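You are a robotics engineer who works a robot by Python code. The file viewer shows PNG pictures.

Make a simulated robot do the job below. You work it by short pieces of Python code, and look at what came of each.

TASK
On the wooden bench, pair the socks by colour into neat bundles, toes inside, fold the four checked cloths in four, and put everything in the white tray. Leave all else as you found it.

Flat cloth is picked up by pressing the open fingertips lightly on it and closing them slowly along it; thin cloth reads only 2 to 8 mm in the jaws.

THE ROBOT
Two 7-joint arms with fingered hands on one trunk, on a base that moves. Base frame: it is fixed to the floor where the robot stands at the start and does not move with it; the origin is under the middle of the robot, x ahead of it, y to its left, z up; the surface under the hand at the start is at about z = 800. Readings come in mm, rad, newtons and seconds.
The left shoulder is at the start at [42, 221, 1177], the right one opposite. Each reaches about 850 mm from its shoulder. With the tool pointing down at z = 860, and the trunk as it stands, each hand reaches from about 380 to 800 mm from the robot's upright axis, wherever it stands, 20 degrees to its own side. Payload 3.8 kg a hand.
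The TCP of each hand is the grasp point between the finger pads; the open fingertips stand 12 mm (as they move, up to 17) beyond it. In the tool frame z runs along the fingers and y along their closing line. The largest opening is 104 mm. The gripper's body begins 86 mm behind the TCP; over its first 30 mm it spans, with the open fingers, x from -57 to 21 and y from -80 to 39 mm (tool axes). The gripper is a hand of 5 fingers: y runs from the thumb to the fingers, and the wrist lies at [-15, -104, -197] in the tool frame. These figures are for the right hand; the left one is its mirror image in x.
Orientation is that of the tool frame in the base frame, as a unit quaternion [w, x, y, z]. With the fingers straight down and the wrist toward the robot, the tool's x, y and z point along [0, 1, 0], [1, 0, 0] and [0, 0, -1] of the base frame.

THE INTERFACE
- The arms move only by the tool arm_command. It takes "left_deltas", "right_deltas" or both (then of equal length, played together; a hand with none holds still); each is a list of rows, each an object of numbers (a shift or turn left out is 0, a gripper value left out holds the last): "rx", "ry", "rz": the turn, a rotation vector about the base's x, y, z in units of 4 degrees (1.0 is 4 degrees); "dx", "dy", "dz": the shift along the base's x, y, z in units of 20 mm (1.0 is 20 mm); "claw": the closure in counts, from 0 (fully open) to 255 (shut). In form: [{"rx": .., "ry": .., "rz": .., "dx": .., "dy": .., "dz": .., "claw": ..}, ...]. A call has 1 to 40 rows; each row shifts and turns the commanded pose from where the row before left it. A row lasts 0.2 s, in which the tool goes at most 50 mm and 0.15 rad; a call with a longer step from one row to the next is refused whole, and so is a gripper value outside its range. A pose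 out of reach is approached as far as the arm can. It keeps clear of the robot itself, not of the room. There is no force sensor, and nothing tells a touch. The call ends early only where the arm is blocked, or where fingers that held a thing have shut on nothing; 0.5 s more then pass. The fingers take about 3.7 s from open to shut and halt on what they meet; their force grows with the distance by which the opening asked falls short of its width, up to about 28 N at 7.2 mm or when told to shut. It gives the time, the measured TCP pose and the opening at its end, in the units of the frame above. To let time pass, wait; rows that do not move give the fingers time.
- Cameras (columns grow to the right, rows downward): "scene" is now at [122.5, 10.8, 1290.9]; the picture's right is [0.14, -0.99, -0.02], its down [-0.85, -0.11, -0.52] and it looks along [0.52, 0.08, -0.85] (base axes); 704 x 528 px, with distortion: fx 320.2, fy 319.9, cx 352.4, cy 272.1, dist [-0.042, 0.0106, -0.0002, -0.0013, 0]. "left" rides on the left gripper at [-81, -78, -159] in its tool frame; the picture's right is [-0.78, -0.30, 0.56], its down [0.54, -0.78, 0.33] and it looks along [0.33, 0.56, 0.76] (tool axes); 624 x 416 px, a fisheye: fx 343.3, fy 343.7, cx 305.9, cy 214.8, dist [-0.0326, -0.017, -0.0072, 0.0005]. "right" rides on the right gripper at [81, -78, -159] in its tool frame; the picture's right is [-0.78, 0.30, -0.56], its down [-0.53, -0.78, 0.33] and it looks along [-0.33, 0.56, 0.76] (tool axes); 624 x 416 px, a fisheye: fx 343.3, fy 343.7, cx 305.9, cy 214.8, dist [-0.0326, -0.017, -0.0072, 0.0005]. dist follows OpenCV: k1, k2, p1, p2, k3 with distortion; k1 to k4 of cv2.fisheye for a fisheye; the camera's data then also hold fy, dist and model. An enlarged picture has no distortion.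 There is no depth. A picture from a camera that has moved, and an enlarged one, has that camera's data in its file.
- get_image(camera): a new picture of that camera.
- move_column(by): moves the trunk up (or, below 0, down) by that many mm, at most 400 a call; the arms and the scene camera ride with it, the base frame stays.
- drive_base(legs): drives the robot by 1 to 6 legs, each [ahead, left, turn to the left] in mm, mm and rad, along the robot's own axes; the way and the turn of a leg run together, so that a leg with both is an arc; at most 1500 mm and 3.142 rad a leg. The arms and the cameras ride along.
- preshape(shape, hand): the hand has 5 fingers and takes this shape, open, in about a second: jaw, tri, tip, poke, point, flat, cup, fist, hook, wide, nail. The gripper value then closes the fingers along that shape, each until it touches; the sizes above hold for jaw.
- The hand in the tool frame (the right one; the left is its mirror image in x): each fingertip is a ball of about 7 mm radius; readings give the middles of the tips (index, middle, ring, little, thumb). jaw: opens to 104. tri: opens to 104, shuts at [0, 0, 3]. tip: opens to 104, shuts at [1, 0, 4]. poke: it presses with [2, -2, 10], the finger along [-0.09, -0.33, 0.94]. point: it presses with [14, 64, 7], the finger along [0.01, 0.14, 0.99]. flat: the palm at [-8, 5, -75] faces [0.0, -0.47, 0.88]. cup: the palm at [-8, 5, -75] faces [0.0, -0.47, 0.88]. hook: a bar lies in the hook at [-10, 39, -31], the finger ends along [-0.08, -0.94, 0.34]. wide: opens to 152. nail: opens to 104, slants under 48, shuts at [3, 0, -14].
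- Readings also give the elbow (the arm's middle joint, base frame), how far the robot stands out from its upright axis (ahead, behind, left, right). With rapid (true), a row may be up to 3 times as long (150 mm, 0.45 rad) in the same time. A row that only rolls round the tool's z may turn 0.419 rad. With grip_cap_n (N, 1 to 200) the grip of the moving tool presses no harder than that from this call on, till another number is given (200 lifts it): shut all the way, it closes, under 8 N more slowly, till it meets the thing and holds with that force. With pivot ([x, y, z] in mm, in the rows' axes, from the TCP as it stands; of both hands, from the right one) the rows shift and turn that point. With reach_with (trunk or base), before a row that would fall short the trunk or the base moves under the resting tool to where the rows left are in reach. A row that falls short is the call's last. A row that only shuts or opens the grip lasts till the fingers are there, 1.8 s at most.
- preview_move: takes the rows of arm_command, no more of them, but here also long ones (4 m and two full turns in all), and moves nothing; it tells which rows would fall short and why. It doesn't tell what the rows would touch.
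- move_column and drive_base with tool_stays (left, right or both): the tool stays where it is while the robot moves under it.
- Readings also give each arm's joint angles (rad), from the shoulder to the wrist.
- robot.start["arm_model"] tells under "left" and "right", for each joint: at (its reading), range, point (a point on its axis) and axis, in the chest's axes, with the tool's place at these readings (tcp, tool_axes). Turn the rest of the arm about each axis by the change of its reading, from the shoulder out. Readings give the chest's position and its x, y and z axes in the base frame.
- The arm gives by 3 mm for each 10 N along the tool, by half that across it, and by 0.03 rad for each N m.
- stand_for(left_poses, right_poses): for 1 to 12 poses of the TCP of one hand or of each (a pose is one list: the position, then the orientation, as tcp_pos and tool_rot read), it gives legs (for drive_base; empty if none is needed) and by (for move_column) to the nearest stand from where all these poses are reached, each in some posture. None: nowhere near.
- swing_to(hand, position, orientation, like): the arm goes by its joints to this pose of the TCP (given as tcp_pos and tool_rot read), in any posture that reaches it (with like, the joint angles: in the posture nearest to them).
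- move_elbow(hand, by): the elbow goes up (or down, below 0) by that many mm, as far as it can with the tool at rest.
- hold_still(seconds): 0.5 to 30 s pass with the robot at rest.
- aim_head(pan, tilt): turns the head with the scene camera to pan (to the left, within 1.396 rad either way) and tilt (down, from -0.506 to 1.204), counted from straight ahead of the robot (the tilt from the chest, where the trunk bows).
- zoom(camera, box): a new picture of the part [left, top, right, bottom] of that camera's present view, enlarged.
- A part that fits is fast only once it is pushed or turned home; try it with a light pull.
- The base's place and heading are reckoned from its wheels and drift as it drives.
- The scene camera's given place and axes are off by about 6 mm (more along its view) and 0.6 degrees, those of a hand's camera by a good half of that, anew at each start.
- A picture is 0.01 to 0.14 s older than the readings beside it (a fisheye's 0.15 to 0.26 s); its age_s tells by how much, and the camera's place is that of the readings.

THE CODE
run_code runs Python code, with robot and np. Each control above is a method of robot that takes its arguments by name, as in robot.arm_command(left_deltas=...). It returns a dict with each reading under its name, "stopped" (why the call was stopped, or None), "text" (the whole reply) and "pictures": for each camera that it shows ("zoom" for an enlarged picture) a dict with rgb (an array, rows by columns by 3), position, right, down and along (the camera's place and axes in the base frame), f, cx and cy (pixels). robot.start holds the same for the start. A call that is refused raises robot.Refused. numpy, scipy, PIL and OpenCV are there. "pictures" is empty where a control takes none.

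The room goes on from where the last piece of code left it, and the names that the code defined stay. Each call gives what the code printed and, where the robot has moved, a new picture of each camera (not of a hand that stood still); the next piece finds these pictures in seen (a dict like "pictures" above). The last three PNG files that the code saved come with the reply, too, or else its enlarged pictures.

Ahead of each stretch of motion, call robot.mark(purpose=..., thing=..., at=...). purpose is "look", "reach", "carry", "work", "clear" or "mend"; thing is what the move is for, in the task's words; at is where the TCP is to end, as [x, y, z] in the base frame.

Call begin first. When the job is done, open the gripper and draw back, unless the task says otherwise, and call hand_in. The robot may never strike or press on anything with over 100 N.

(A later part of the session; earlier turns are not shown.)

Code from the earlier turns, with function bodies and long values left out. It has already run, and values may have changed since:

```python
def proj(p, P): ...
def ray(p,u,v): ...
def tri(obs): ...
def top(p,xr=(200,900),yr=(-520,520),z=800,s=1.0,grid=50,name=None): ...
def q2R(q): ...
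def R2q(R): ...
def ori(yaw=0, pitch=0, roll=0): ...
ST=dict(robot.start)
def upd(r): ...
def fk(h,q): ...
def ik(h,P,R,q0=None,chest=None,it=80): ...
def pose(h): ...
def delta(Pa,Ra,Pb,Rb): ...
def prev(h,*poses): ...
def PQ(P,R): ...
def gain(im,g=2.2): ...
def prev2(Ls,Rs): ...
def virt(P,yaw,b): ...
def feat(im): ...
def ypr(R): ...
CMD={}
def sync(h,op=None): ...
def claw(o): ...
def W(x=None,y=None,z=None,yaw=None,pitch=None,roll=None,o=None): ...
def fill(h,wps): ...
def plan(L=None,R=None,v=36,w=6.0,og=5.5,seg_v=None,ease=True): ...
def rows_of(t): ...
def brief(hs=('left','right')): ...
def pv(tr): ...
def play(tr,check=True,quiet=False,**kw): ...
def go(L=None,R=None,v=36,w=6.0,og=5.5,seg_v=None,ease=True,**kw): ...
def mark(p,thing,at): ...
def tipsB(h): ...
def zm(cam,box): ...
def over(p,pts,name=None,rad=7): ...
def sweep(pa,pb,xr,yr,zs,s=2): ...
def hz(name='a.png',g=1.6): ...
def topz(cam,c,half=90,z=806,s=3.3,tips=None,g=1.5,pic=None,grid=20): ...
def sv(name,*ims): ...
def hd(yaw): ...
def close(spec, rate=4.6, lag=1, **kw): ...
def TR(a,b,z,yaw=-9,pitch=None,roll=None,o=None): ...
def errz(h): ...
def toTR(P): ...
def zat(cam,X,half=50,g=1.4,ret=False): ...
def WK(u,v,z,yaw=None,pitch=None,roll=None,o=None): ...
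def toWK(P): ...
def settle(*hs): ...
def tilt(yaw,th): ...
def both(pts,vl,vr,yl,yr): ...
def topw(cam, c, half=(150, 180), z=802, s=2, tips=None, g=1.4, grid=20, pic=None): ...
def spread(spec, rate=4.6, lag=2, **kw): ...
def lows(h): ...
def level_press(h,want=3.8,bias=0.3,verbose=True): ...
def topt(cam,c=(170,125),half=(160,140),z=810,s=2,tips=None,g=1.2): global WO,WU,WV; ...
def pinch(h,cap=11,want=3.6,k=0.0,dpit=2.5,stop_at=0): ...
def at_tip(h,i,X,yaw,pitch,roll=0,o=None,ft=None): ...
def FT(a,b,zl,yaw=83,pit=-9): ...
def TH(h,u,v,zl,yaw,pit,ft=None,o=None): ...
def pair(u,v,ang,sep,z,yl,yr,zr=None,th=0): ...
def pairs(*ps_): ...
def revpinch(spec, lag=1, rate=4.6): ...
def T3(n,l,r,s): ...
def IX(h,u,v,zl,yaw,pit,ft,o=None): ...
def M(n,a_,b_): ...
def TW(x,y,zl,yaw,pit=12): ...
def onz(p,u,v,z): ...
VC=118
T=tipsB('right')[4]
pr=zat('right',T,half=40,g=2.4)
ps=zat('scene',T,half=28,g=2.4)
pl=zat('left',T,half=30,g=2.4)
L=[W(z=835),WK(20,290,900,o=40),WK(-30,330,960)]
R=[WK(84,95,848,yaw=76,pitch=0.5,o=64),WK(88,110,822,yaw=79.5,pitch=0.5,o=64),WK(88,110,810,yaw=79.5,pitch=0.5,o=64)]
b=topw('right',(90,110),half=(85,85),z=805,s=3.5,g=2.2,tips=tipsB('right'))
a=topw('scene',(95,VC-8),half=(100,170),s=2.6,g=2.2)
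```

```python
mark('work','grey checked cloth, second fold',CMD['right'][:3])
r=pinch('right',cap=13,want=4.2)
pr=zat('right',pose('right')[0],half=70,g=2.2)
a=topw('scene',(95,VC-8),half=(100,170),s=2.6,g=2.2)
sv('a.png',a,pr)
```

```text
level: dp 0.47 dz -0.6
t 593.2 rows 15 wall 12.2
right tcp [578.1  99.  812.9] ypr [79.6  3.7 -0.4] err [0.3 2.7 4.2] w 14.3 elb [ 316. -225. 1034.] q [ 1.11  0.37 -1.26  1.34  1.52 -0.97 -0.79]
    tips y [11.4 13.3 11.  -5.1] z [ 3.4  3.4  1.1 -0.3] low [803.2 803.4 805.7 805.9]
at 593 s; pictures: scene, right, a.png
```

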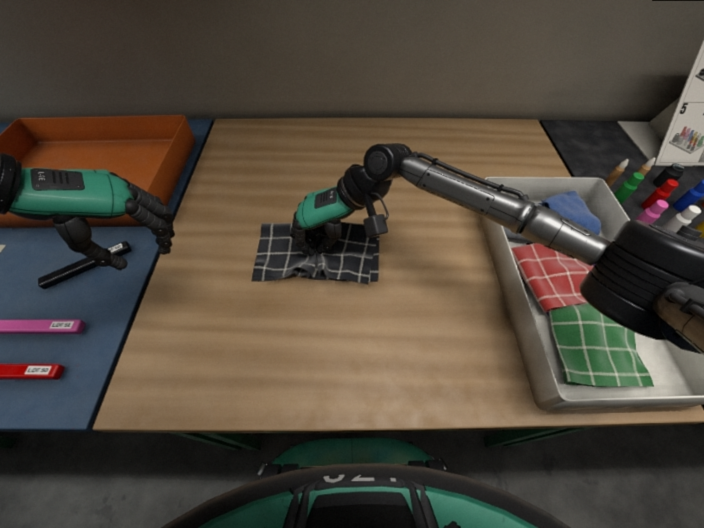

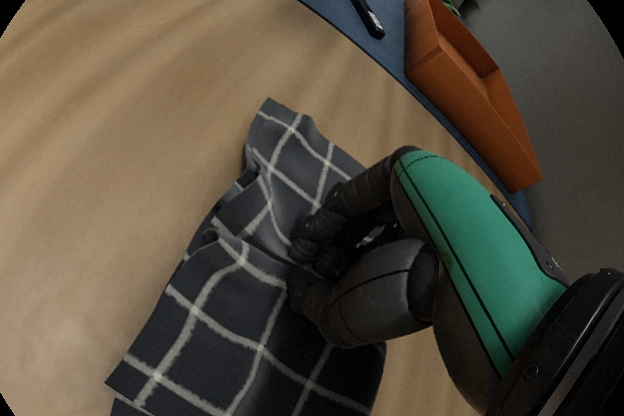

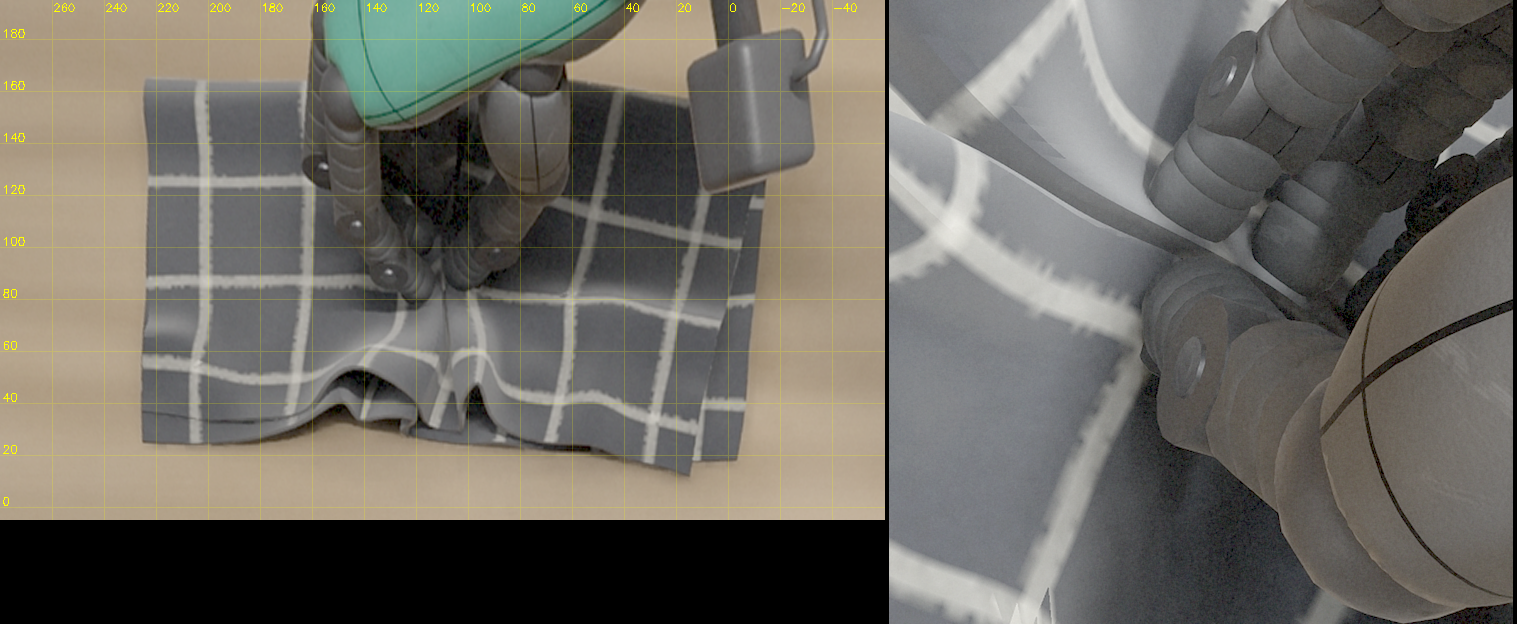

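```python
X=np.array(WK(50,118,812)[:3],float)
ps=zat('scene',X,half=28,g=2.4); pr=zat('right',X,half=50,g=2.4); pl=zat('left',X,half=35,g=2.4)
sv('a.png',ps,pr,pl)
```

```text
at 593 s; pictures: a.png
```

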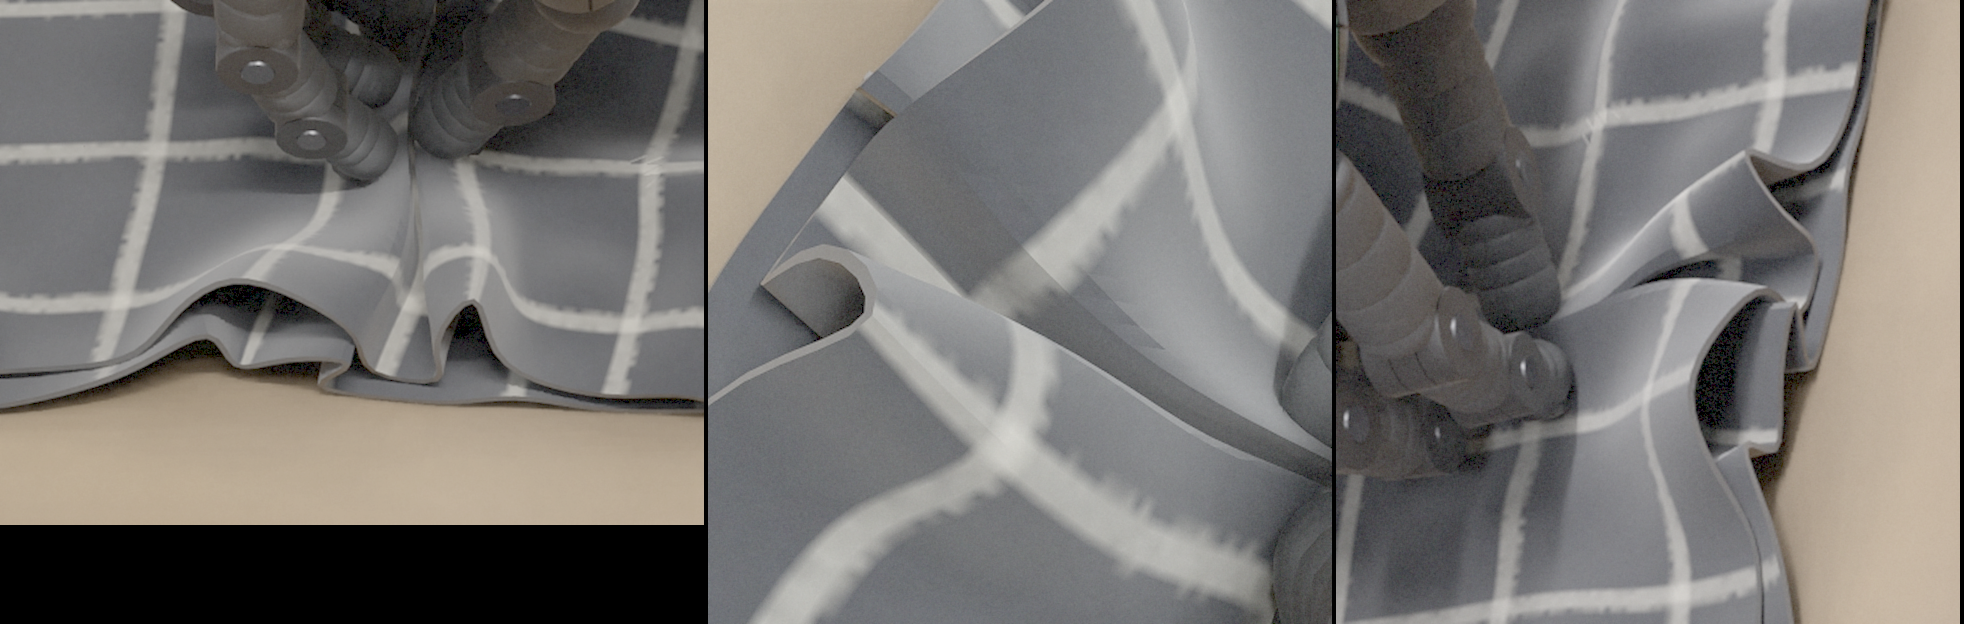

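```python
mark('work','grey checked cloth, second fold',[*CMD['right'][:2],970])
r=go(R=[W(z=865,pitch=2)],v=14)
X=np.array(WK(50,112,835)[:3],float)
ps=zat('scene',X,half=55,g=2.4); pr=zat('right',X,half=85,g=2.4); pl=zat('left',X,half=60,g=2.4)
sv('a.png',ps,pr,pl)
```

```text
t 595.1 rows 6 wall 5.2
right tcp [577.8  96.8 865.3] ypr [79.6  2.3 -0.2] err [0.  0.5 0.3] w 7.8 elb [ 325. -235. 1057.] q [ 1.2   0.4  -1.26  1.43  1.53 -1.05 -0.68]
    tips y [11.1 11.5  6.6 -3.3] z [ 3.8  3.7  0.6 -0.7] low [854.9 855.1 858.1 858.9]
at 595 s; pictures: scene, right, a.png
```

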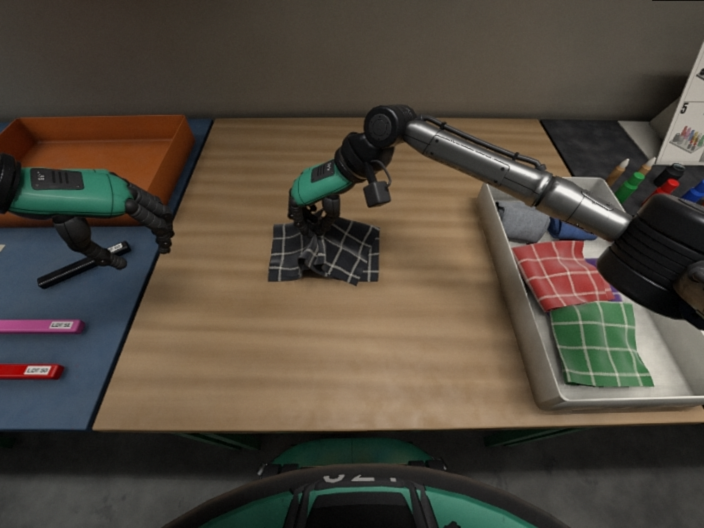

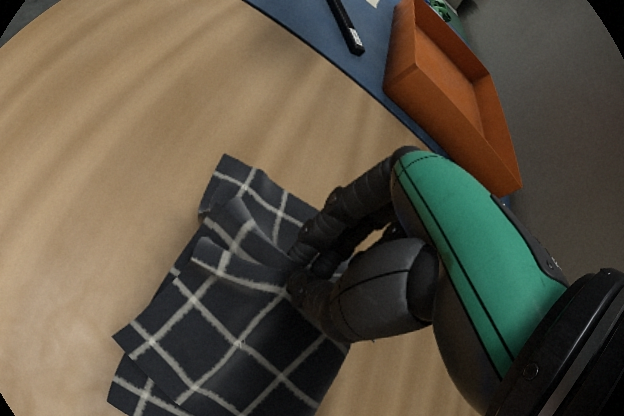

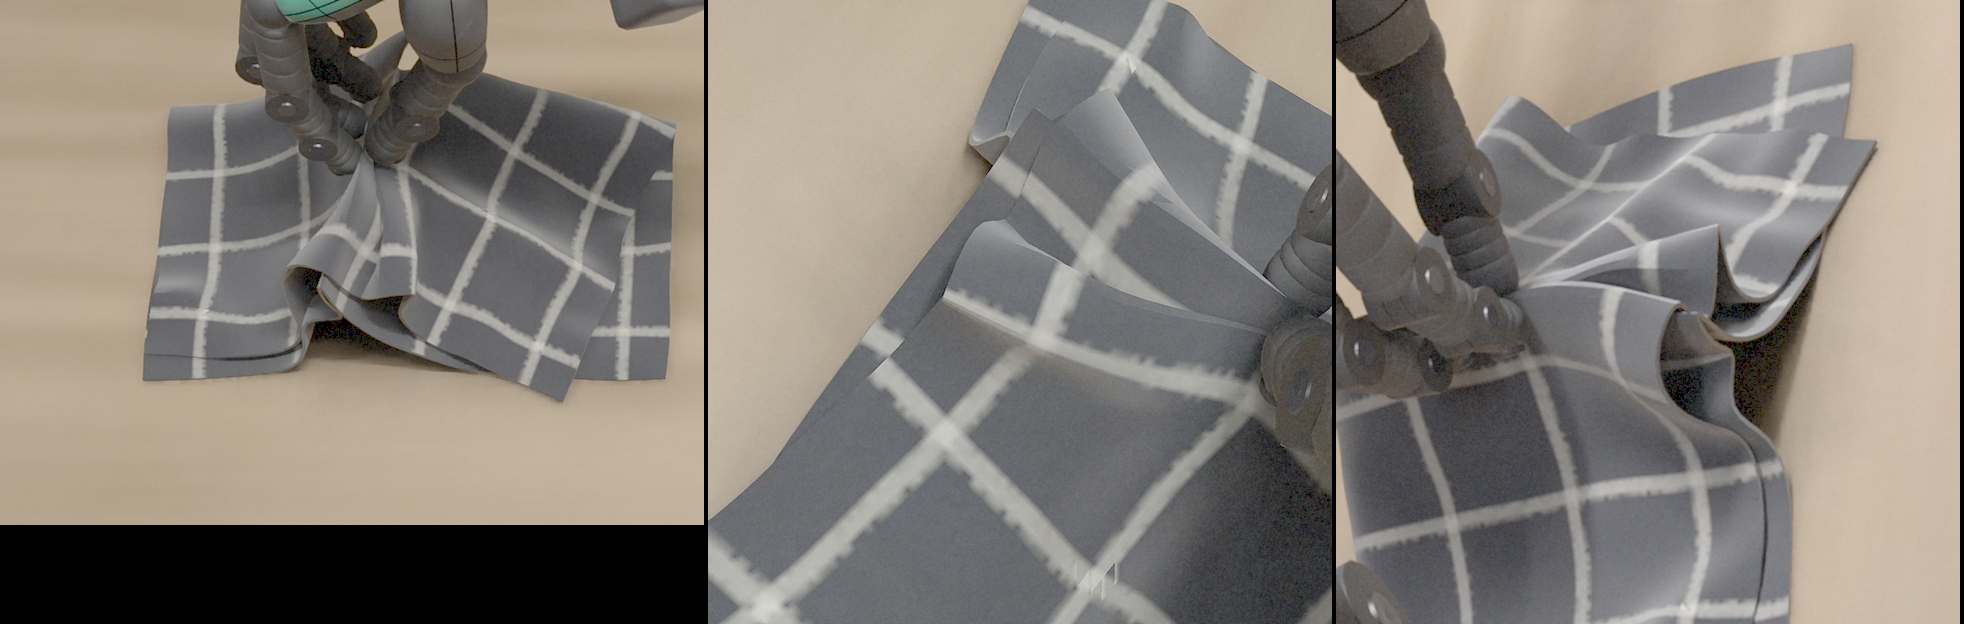

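```python
a=topw('scene',(95,VC-8),half=(100,150),s=3,g=2.2)
b=topw('right',(80,50),half=(90,80),z=805,s=3.3,g=2.2)
c=topw('left',(90,170),half=(90,70),z=801,s=3.3,g=2.2)
sv('a.png',a); sv('b.png',c,b)
```

```text
at 595 s; pictures: a.png, b.png
```

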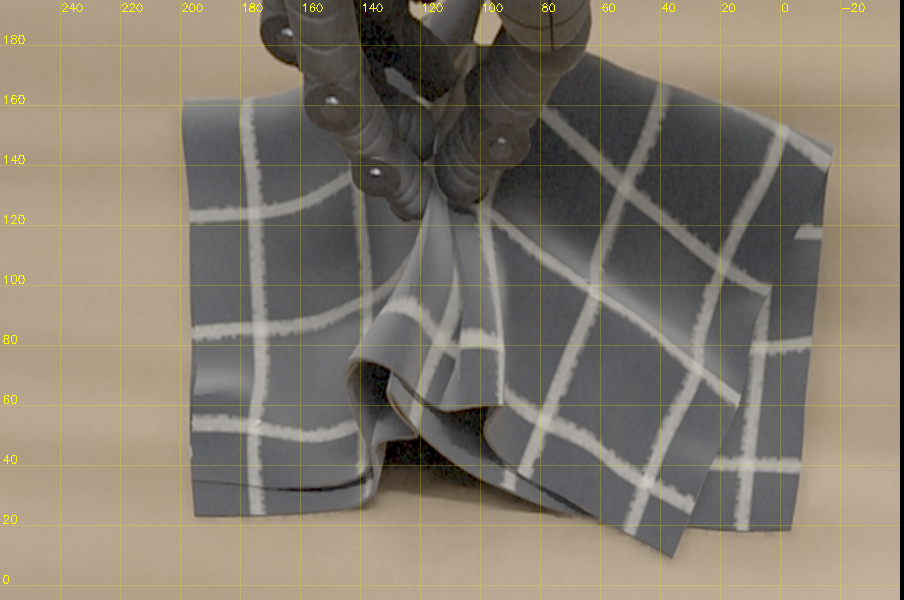

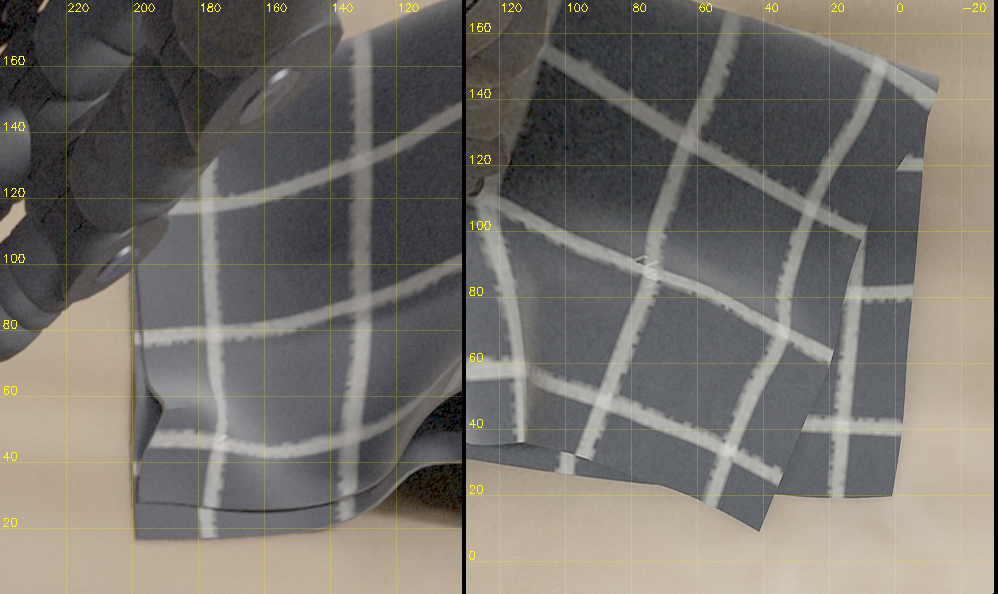

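```python
ftR=[5.4,26.9,3.9]; ftL=[-5.4,27,3.9]
mark('mend','grey checked cloth, layers slid in the pinch',IX('right',38,52,816,64,-6,ftR,40)[:3])
r=go(R=[WK(88,99,830,pitch=1)],L=[WK(-5,305,935,yaw=-74)],v=14,seg_v=[20],quiet=True)
r=go(R=[WK(88,99,830,o=14),WK(88,98,833,o=36),WK(80,88,862,o=40),IX('right',44,58,846,66,-5,ftR,40),IX('right',38,52,818,64,-6,ftR,40)],
     L=[WK(0,300,930),WK(15,280,905,yaw=-80),WK(25,255,880,yaw=-85,pitch=-3),IX('left',37,182,842,-90,-6,ftL,40),IX('left',38,172,816,-90,-6,ftL,40)],v=26)
a=topw('scene',(95,VC-8),half=(100,150),s=3,g=2.2)
b=topw('right',(70,50),half=(80,80),z=805,s=3.5,g=2.2,tips=tipsB('right'))
c=topw('left',(70,165),half=(80,70),z=801,s=3.5,g=2.2,tips=tipsB('left'))
sv('a.png',a); sv('b.png',c,b)
```

```text
t 599.9 rows 13 wall 7.9
left tcp [541.9 190.6 830. ] ypr [-89.9  -6.   -0.2] err [-0.6 -0.7  0.3] w 41.3 elb [ 348.  524. 1087.] q [ 1.15  0.96 -1.32  1.8   1.59 -1.02 -0.73]
    tips y [ 27.   27.   27.  -28.5] z [ 3.9  4.2 -0.6  2.3] low [816.3 816.  820.7 823.7]
right tcp [513.1  20.2 832. ] ypr [64.  -6.1 -0. ] err [-0.2  0.2  0.3] w 38.1 elb [ 273. -307. 1060.] q [ 1.14  0.71 -1.34  1.82  1.26 -1.02 -0.22]
    tips y [ 26.5  27.   27.1 -28.2] z [4.3 3.6 0.5 3.3] low [817.9 818.5 821.6 824.7]
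at 600 s; pictures: scene, right, left, a.png, b.png
```

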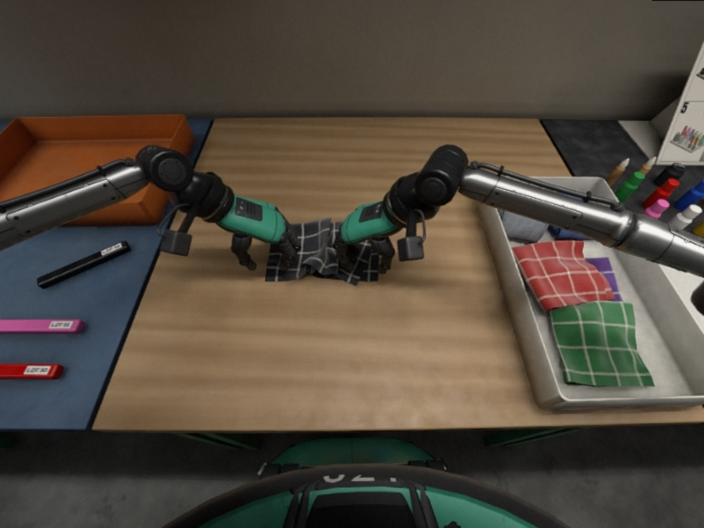

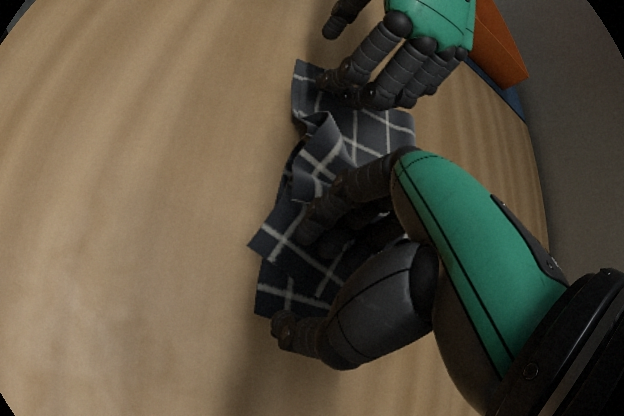

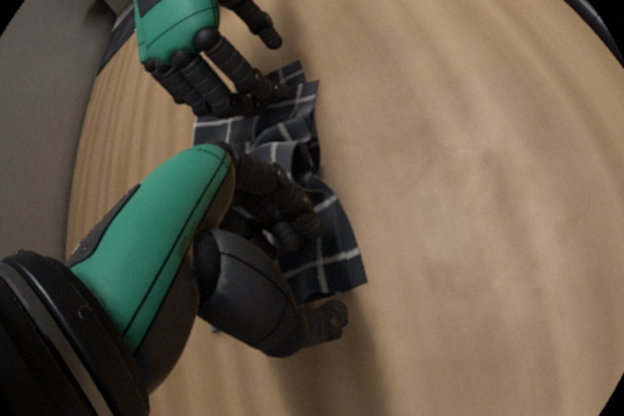

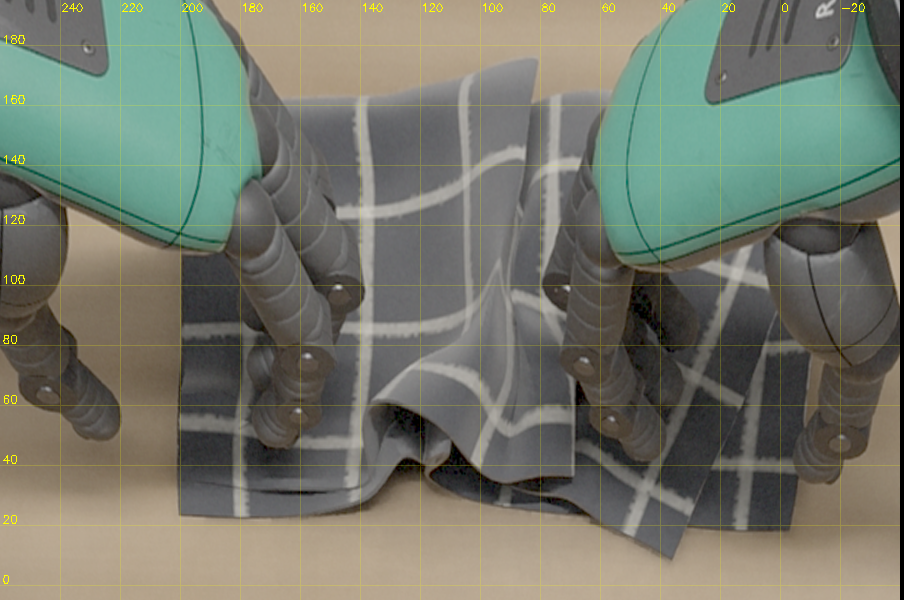

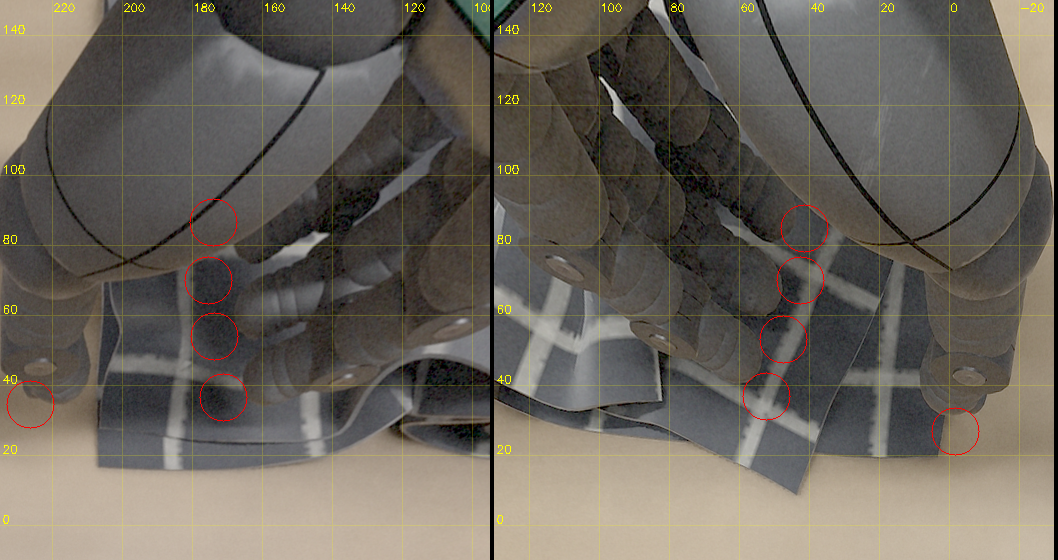

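```python
r=go(R=[IX('right',38,52,801.5,64,-6,ftR,40)],L=[IX('left',38,173,796.5,-90,-6,ftL,40)],v=7)
print(errz('left'),errz('right'))
r=go(R=[IX('right',40,10,801.5,68,-6,ftR,40),IX('right',45,-50,801.5,75,-6,ftR,40)],v=13)
print(errz('left'),errz('right'))
a=topw('scene',(95,70),half=(100,170),s=2.6,g=2.2)
b=topw('right',(70,-20),half=(80,80),z=805,s=3.5,g=2.2,tips=tipsB('right'))
c=topw('left',(70,165),half=(80,70),z=801,s=3.5,g=2.2,tips=tipsB('left'))
sv('a.png',a); sv('b.png',c,b)
```

```text
t 601.1 rows 4 wall 2.6
left tcp [541.6 190.7 813.4] ypr [-89.9  -5.6  -0.1] err [-1.1 -1.6  3.2] w 41.3 elb [ 347.  521. 1081.] q [ 1.12  0.95 -1.33  1.77  1.58 -0.99 -0.76]
    tips y [ 26.3  27.   27.  -28.5] z [ 2.4  4.2 -0.6  2.3] low [801.4 799.6 804.3 806.9]
right tcp [513.1  20.7 817.3] ypr [64.  -5.8 -0. ] err [-0.2  0.7  2.1] w 38.1 elb [ 271. -305. 1054.] q [ 1.12  0.7  -1.35  1.8   1.25 -0.99 -0.24]
    tips y [ 26.5  27.   27.1 -28.2] z [4.3 3.6 0.5 3.3] low [803.4 804.  807.1 809.8]
3.1990960998371065 2.109548946163841
t 603.4 rows 9 wall 7.8
right tcp [510.  -80.3 817.8] ypr [74.9 -5.7  0.1] err [-0.8  2.5  2.6] w 40.0 elb [ 232. -346. 1074.] q [ 1.11  0.9  -1.3   1.74  1.57 -1.03 -0.76]
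    tips y [ 27.5  27.   27.1 -28.2] z [4.4 3.6 0.5 3.3] low [803.7 804.5 807.6 810.3]
3.6990960998371065 2.609548946163841
at 604 s; pictures: scene, right, left, a.png, b.png
```

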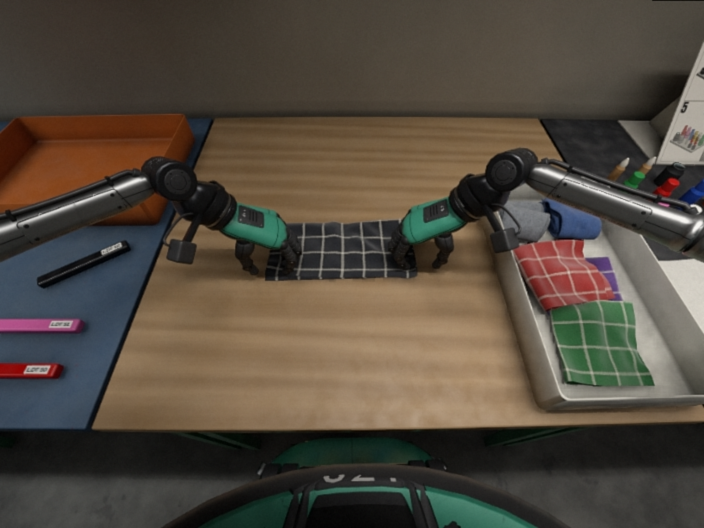

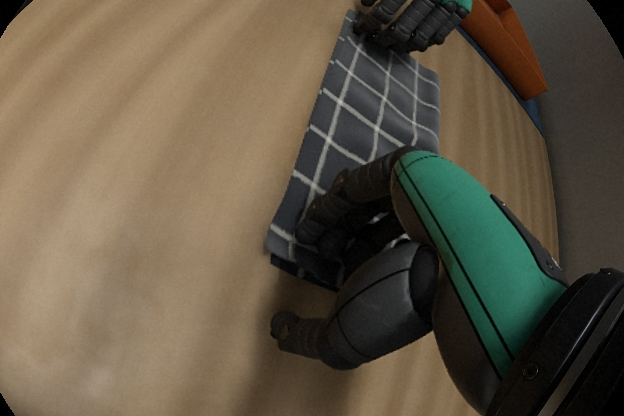

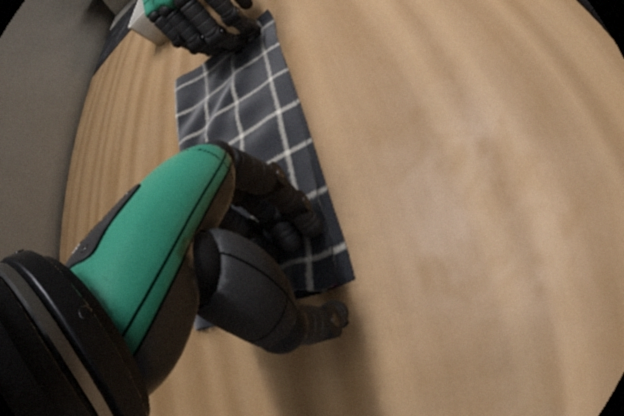

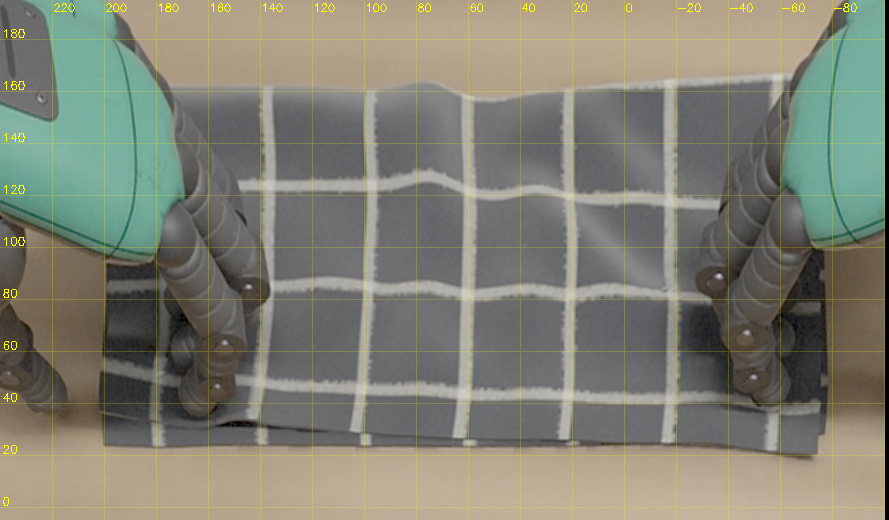

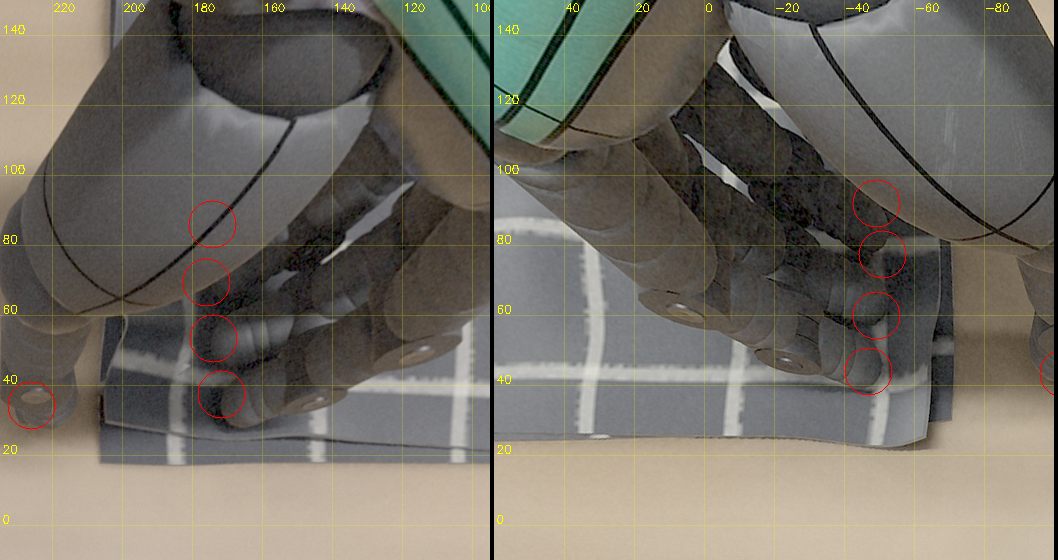

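```python
R=[W(z=836),WK(70,0,846,yaw=80,pitch=-2,o=48),WK(88,66,828,yaw=81.8,pitch=0.5,o=52),WK(88,69,809.5,yaw=81.8,pitch=0.5,o=52)]
L=[W(z=834),WK(20,260,885,pitch=-2),WK(-15,310,935,yaw=-76,pitch=0),WK(-30,330,960,yaw=-70)]
mark('reach','grey checked cloth, its middle line',R[-1][:3])
r=go(R=R,L=L,seg_v=[14,36,36,16])
print(errz('right'))
b=topw('right',(90,70),half=(85,85),z=805,s=3.5,g=2.2,tips=tipsB('right'))
a=topw('scene',(95,62),half=(100,170),s=2.6,g=2.2)
sv('a.png',a,b)
```

```text
t 606.2 rows 10 wall 5.4
left tcp [490.8 330.3 961. ] ypr [-70.   -0.2  -0.1] err [-1.6 -0.6  1. ] w 39.7 elb [ 198.  616. 1189.] q [ 1.16  1.66 -1.13  2.19  1.96 -0.95 -0.68]
    tips y [ 27.   27.   27.  -27.6] z [ 3.9  4.2 -0.6  3.6] low [950.  949.7 954.4 950.5]
right tcp [571.7  56.9 813.7] ypr [81.6  0.4 -0.3] err [-0.2  1.2  4.2] w 51.8 elb [ 311. -250. 1046.] q [ 1.15  0.46 -1.3   1.39  1.57 -1.02 -0.84]
    tips y [ 33.6  32.9  32.9 -35. ] z [ 4.2  3.4 -0.1  3.2] low [802.7 803.6 807.2 803.3]
4.2000000000000455
at 606 s; pictures: scene, right, left, a.png
```

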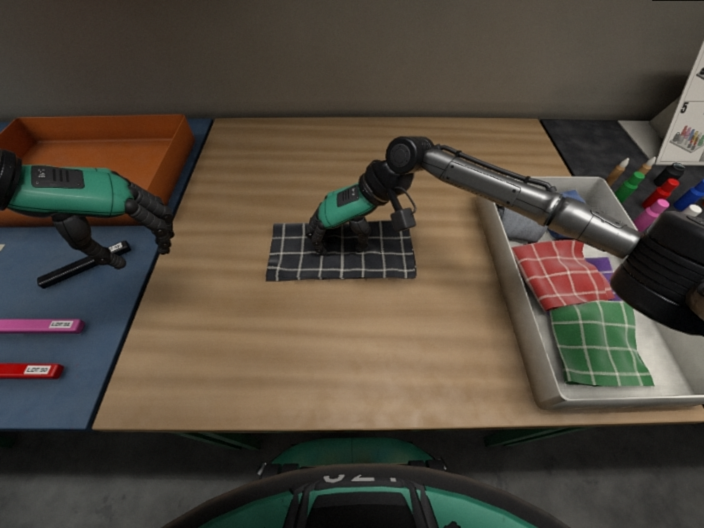

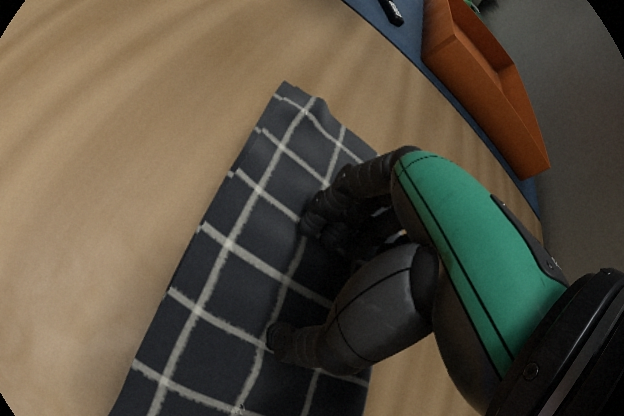

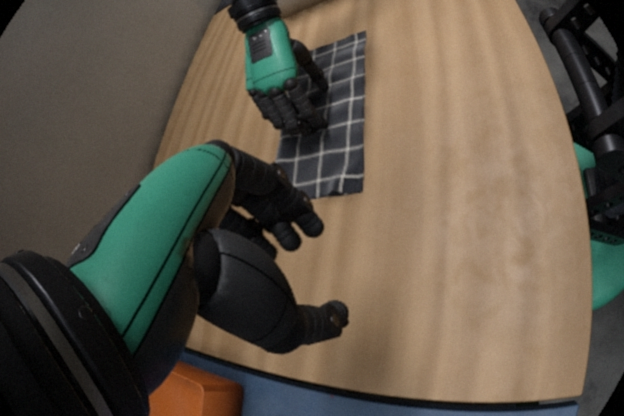

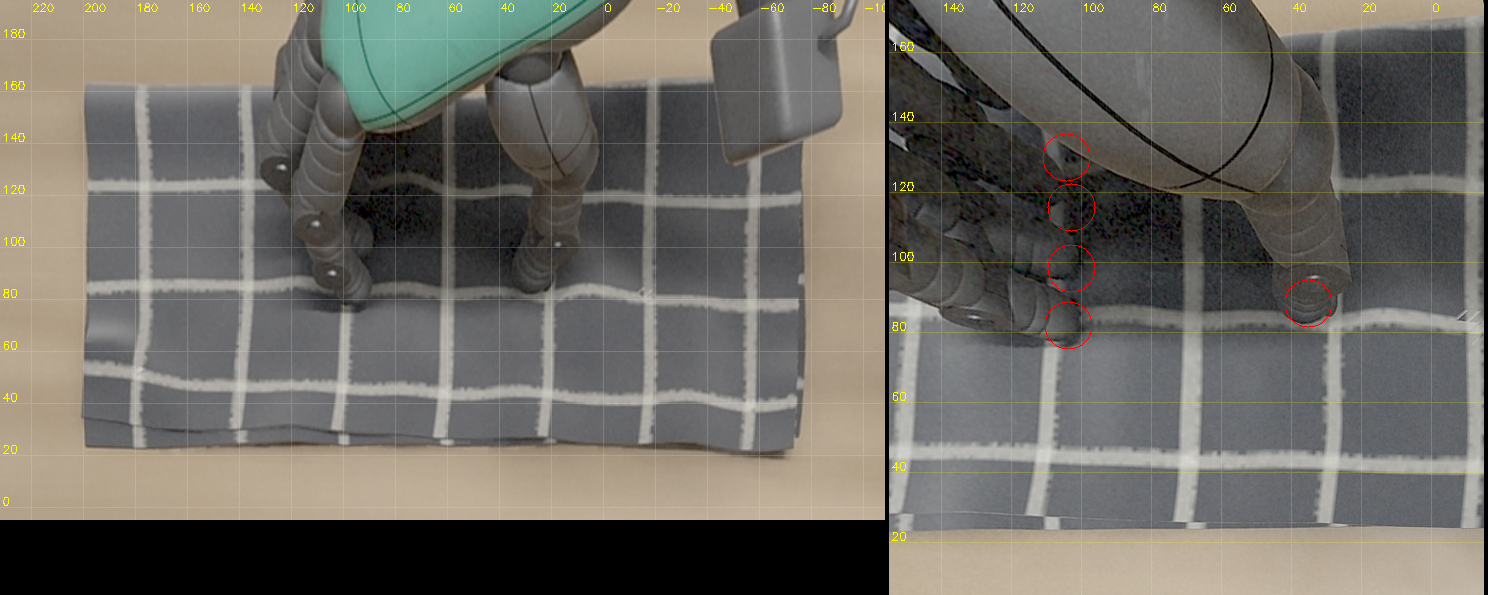

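```python
mark('work','grey checked cloth, second fold',CMD['right'][:3])
r=pinch('right',cap=13,want=4.2,stop_at=26)
X=np.array(WK(55,65,812)[:3],float)
ps=zat('scene',X,half=28,g=2.4); pr=zat('right',X,half=55,g=2.4); pl=zat('left',X,half=30,g=2.4)
sv('a.png',ps,pr,pl)
a=topw('scene',(95,62),half=(100,170),s=2.6,g=2.2); sv('b.png',a)
```

```text
level: dp 0.75 dz 0.0
t 608.1 rows 7 wall 5.6
right tcp [572.6  57.6 812.9] ypr [81.5  2.4 -0.3] err [0.7 1.9 4.1] w 23.8 elb [ 308. -252. 1042.] q [ 1.13  0.47 -1.28  1.39  1.6  -1.   -0.87]
    tips y [ 16.   18.4  13.1 -12.6] z [2.7 3.4 0.5 0.1] low [803.9 803.3 806.1 805.3]
at 608 s; pictures: scene, right, a.png, b.png
```

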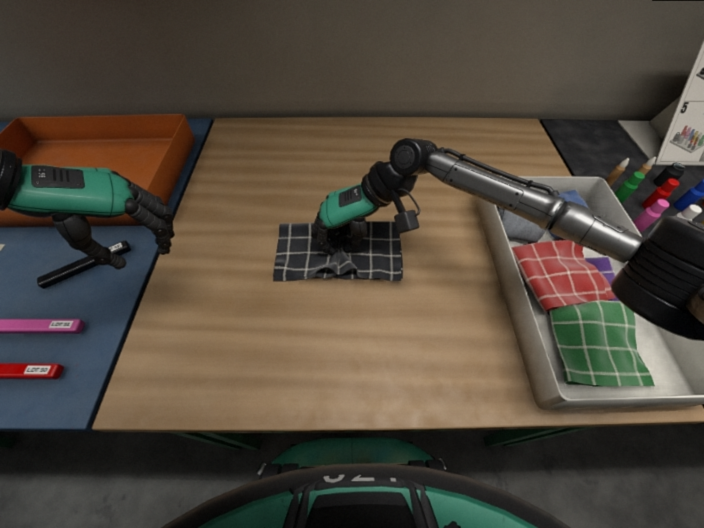

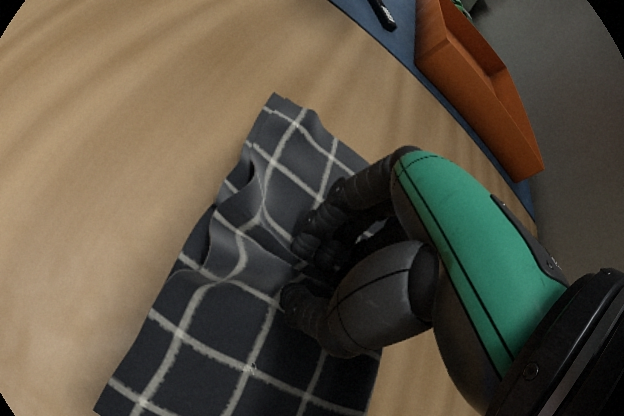

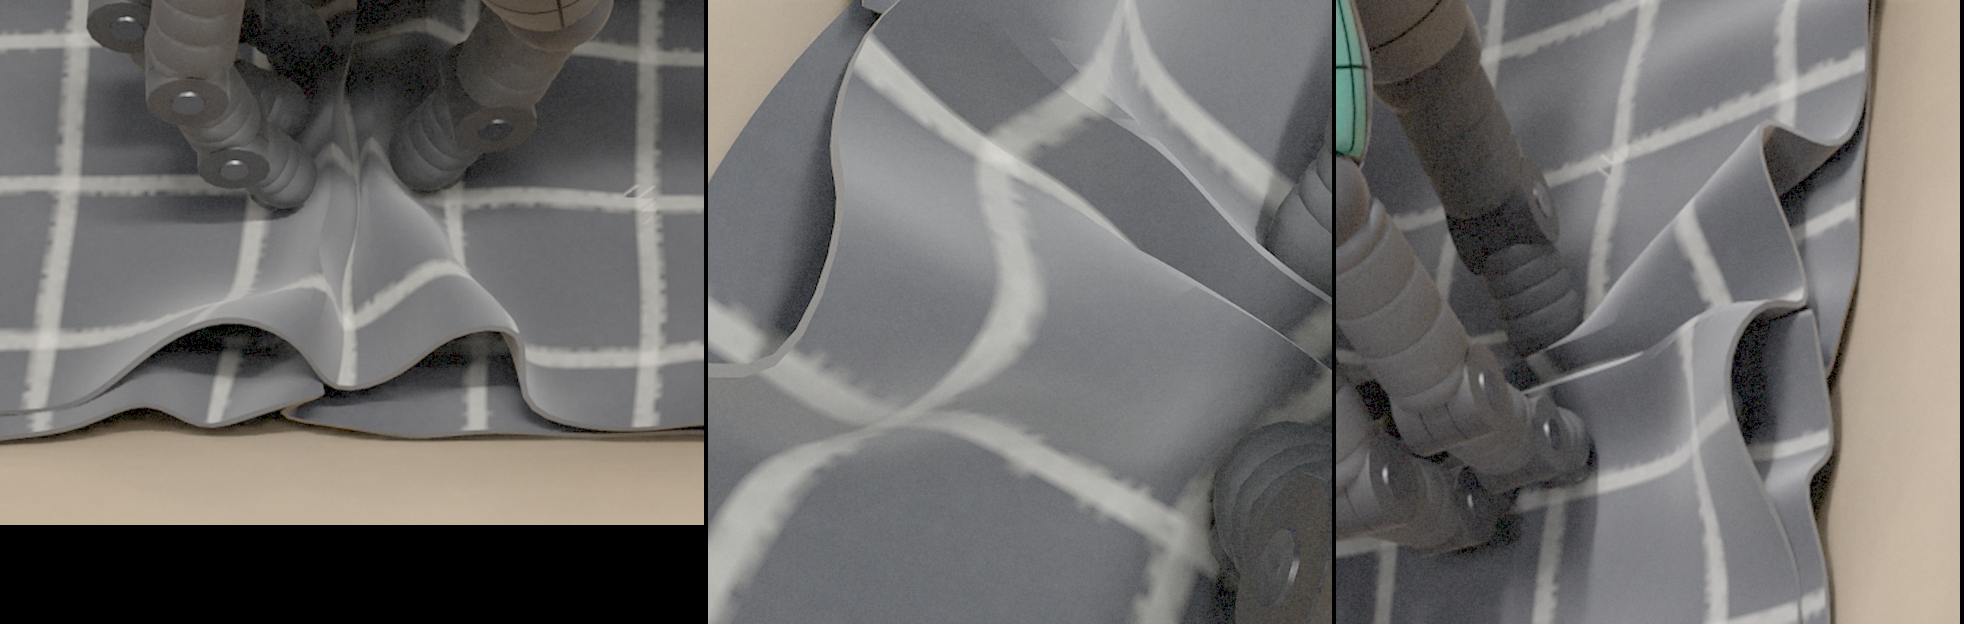

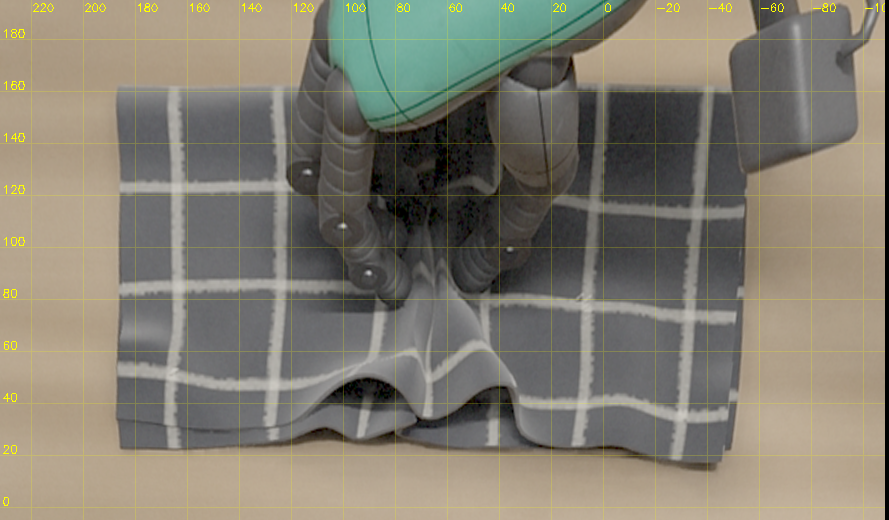

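```python
mark('mend','grey checked cloth, double ridge at the middle',CMD['right'][:3])
r=go(R=[W(z=809.3,pitch=0.6,o=62)],og=4.5,ease=False)
X=np.array(WK(65,65,812)[:3],float)
ps=zat('scene',X,half=32,g=2.4); pr=zat('right',X,half=65,g=2.4); pl=zat('left',X,half=32,g=2.4)
sv('a.png',ps,pr,pl)
a=topw('scene',(95,62),half=(100,170),s=2.6,g=2.2); b=topw('right',(90,70),half=(85,85),z=805,s=3.5,g=2.2,tips=tipsB('right')); sv('b.png',a,b)
```

```text
t 610.2 rows 8 wall 8.7
right tcp [572.1  57.3 813.3] ypr [82.   0.6 -0.4] err [0.2 1.6 4. ] w 61.8 elb [ 311. -250. 1045.] q [ 1.15  0.46 -1.3   1.39  1.58 -1.02 -0.85]
    tips y [ 33.8  34.8  34.  -43.3] z [ 4.3  2.7 -0.2  3.7] low [802.3 804.  807.1 802.1]
at 611 s; pictures: scene, right, a.png, b.png
```

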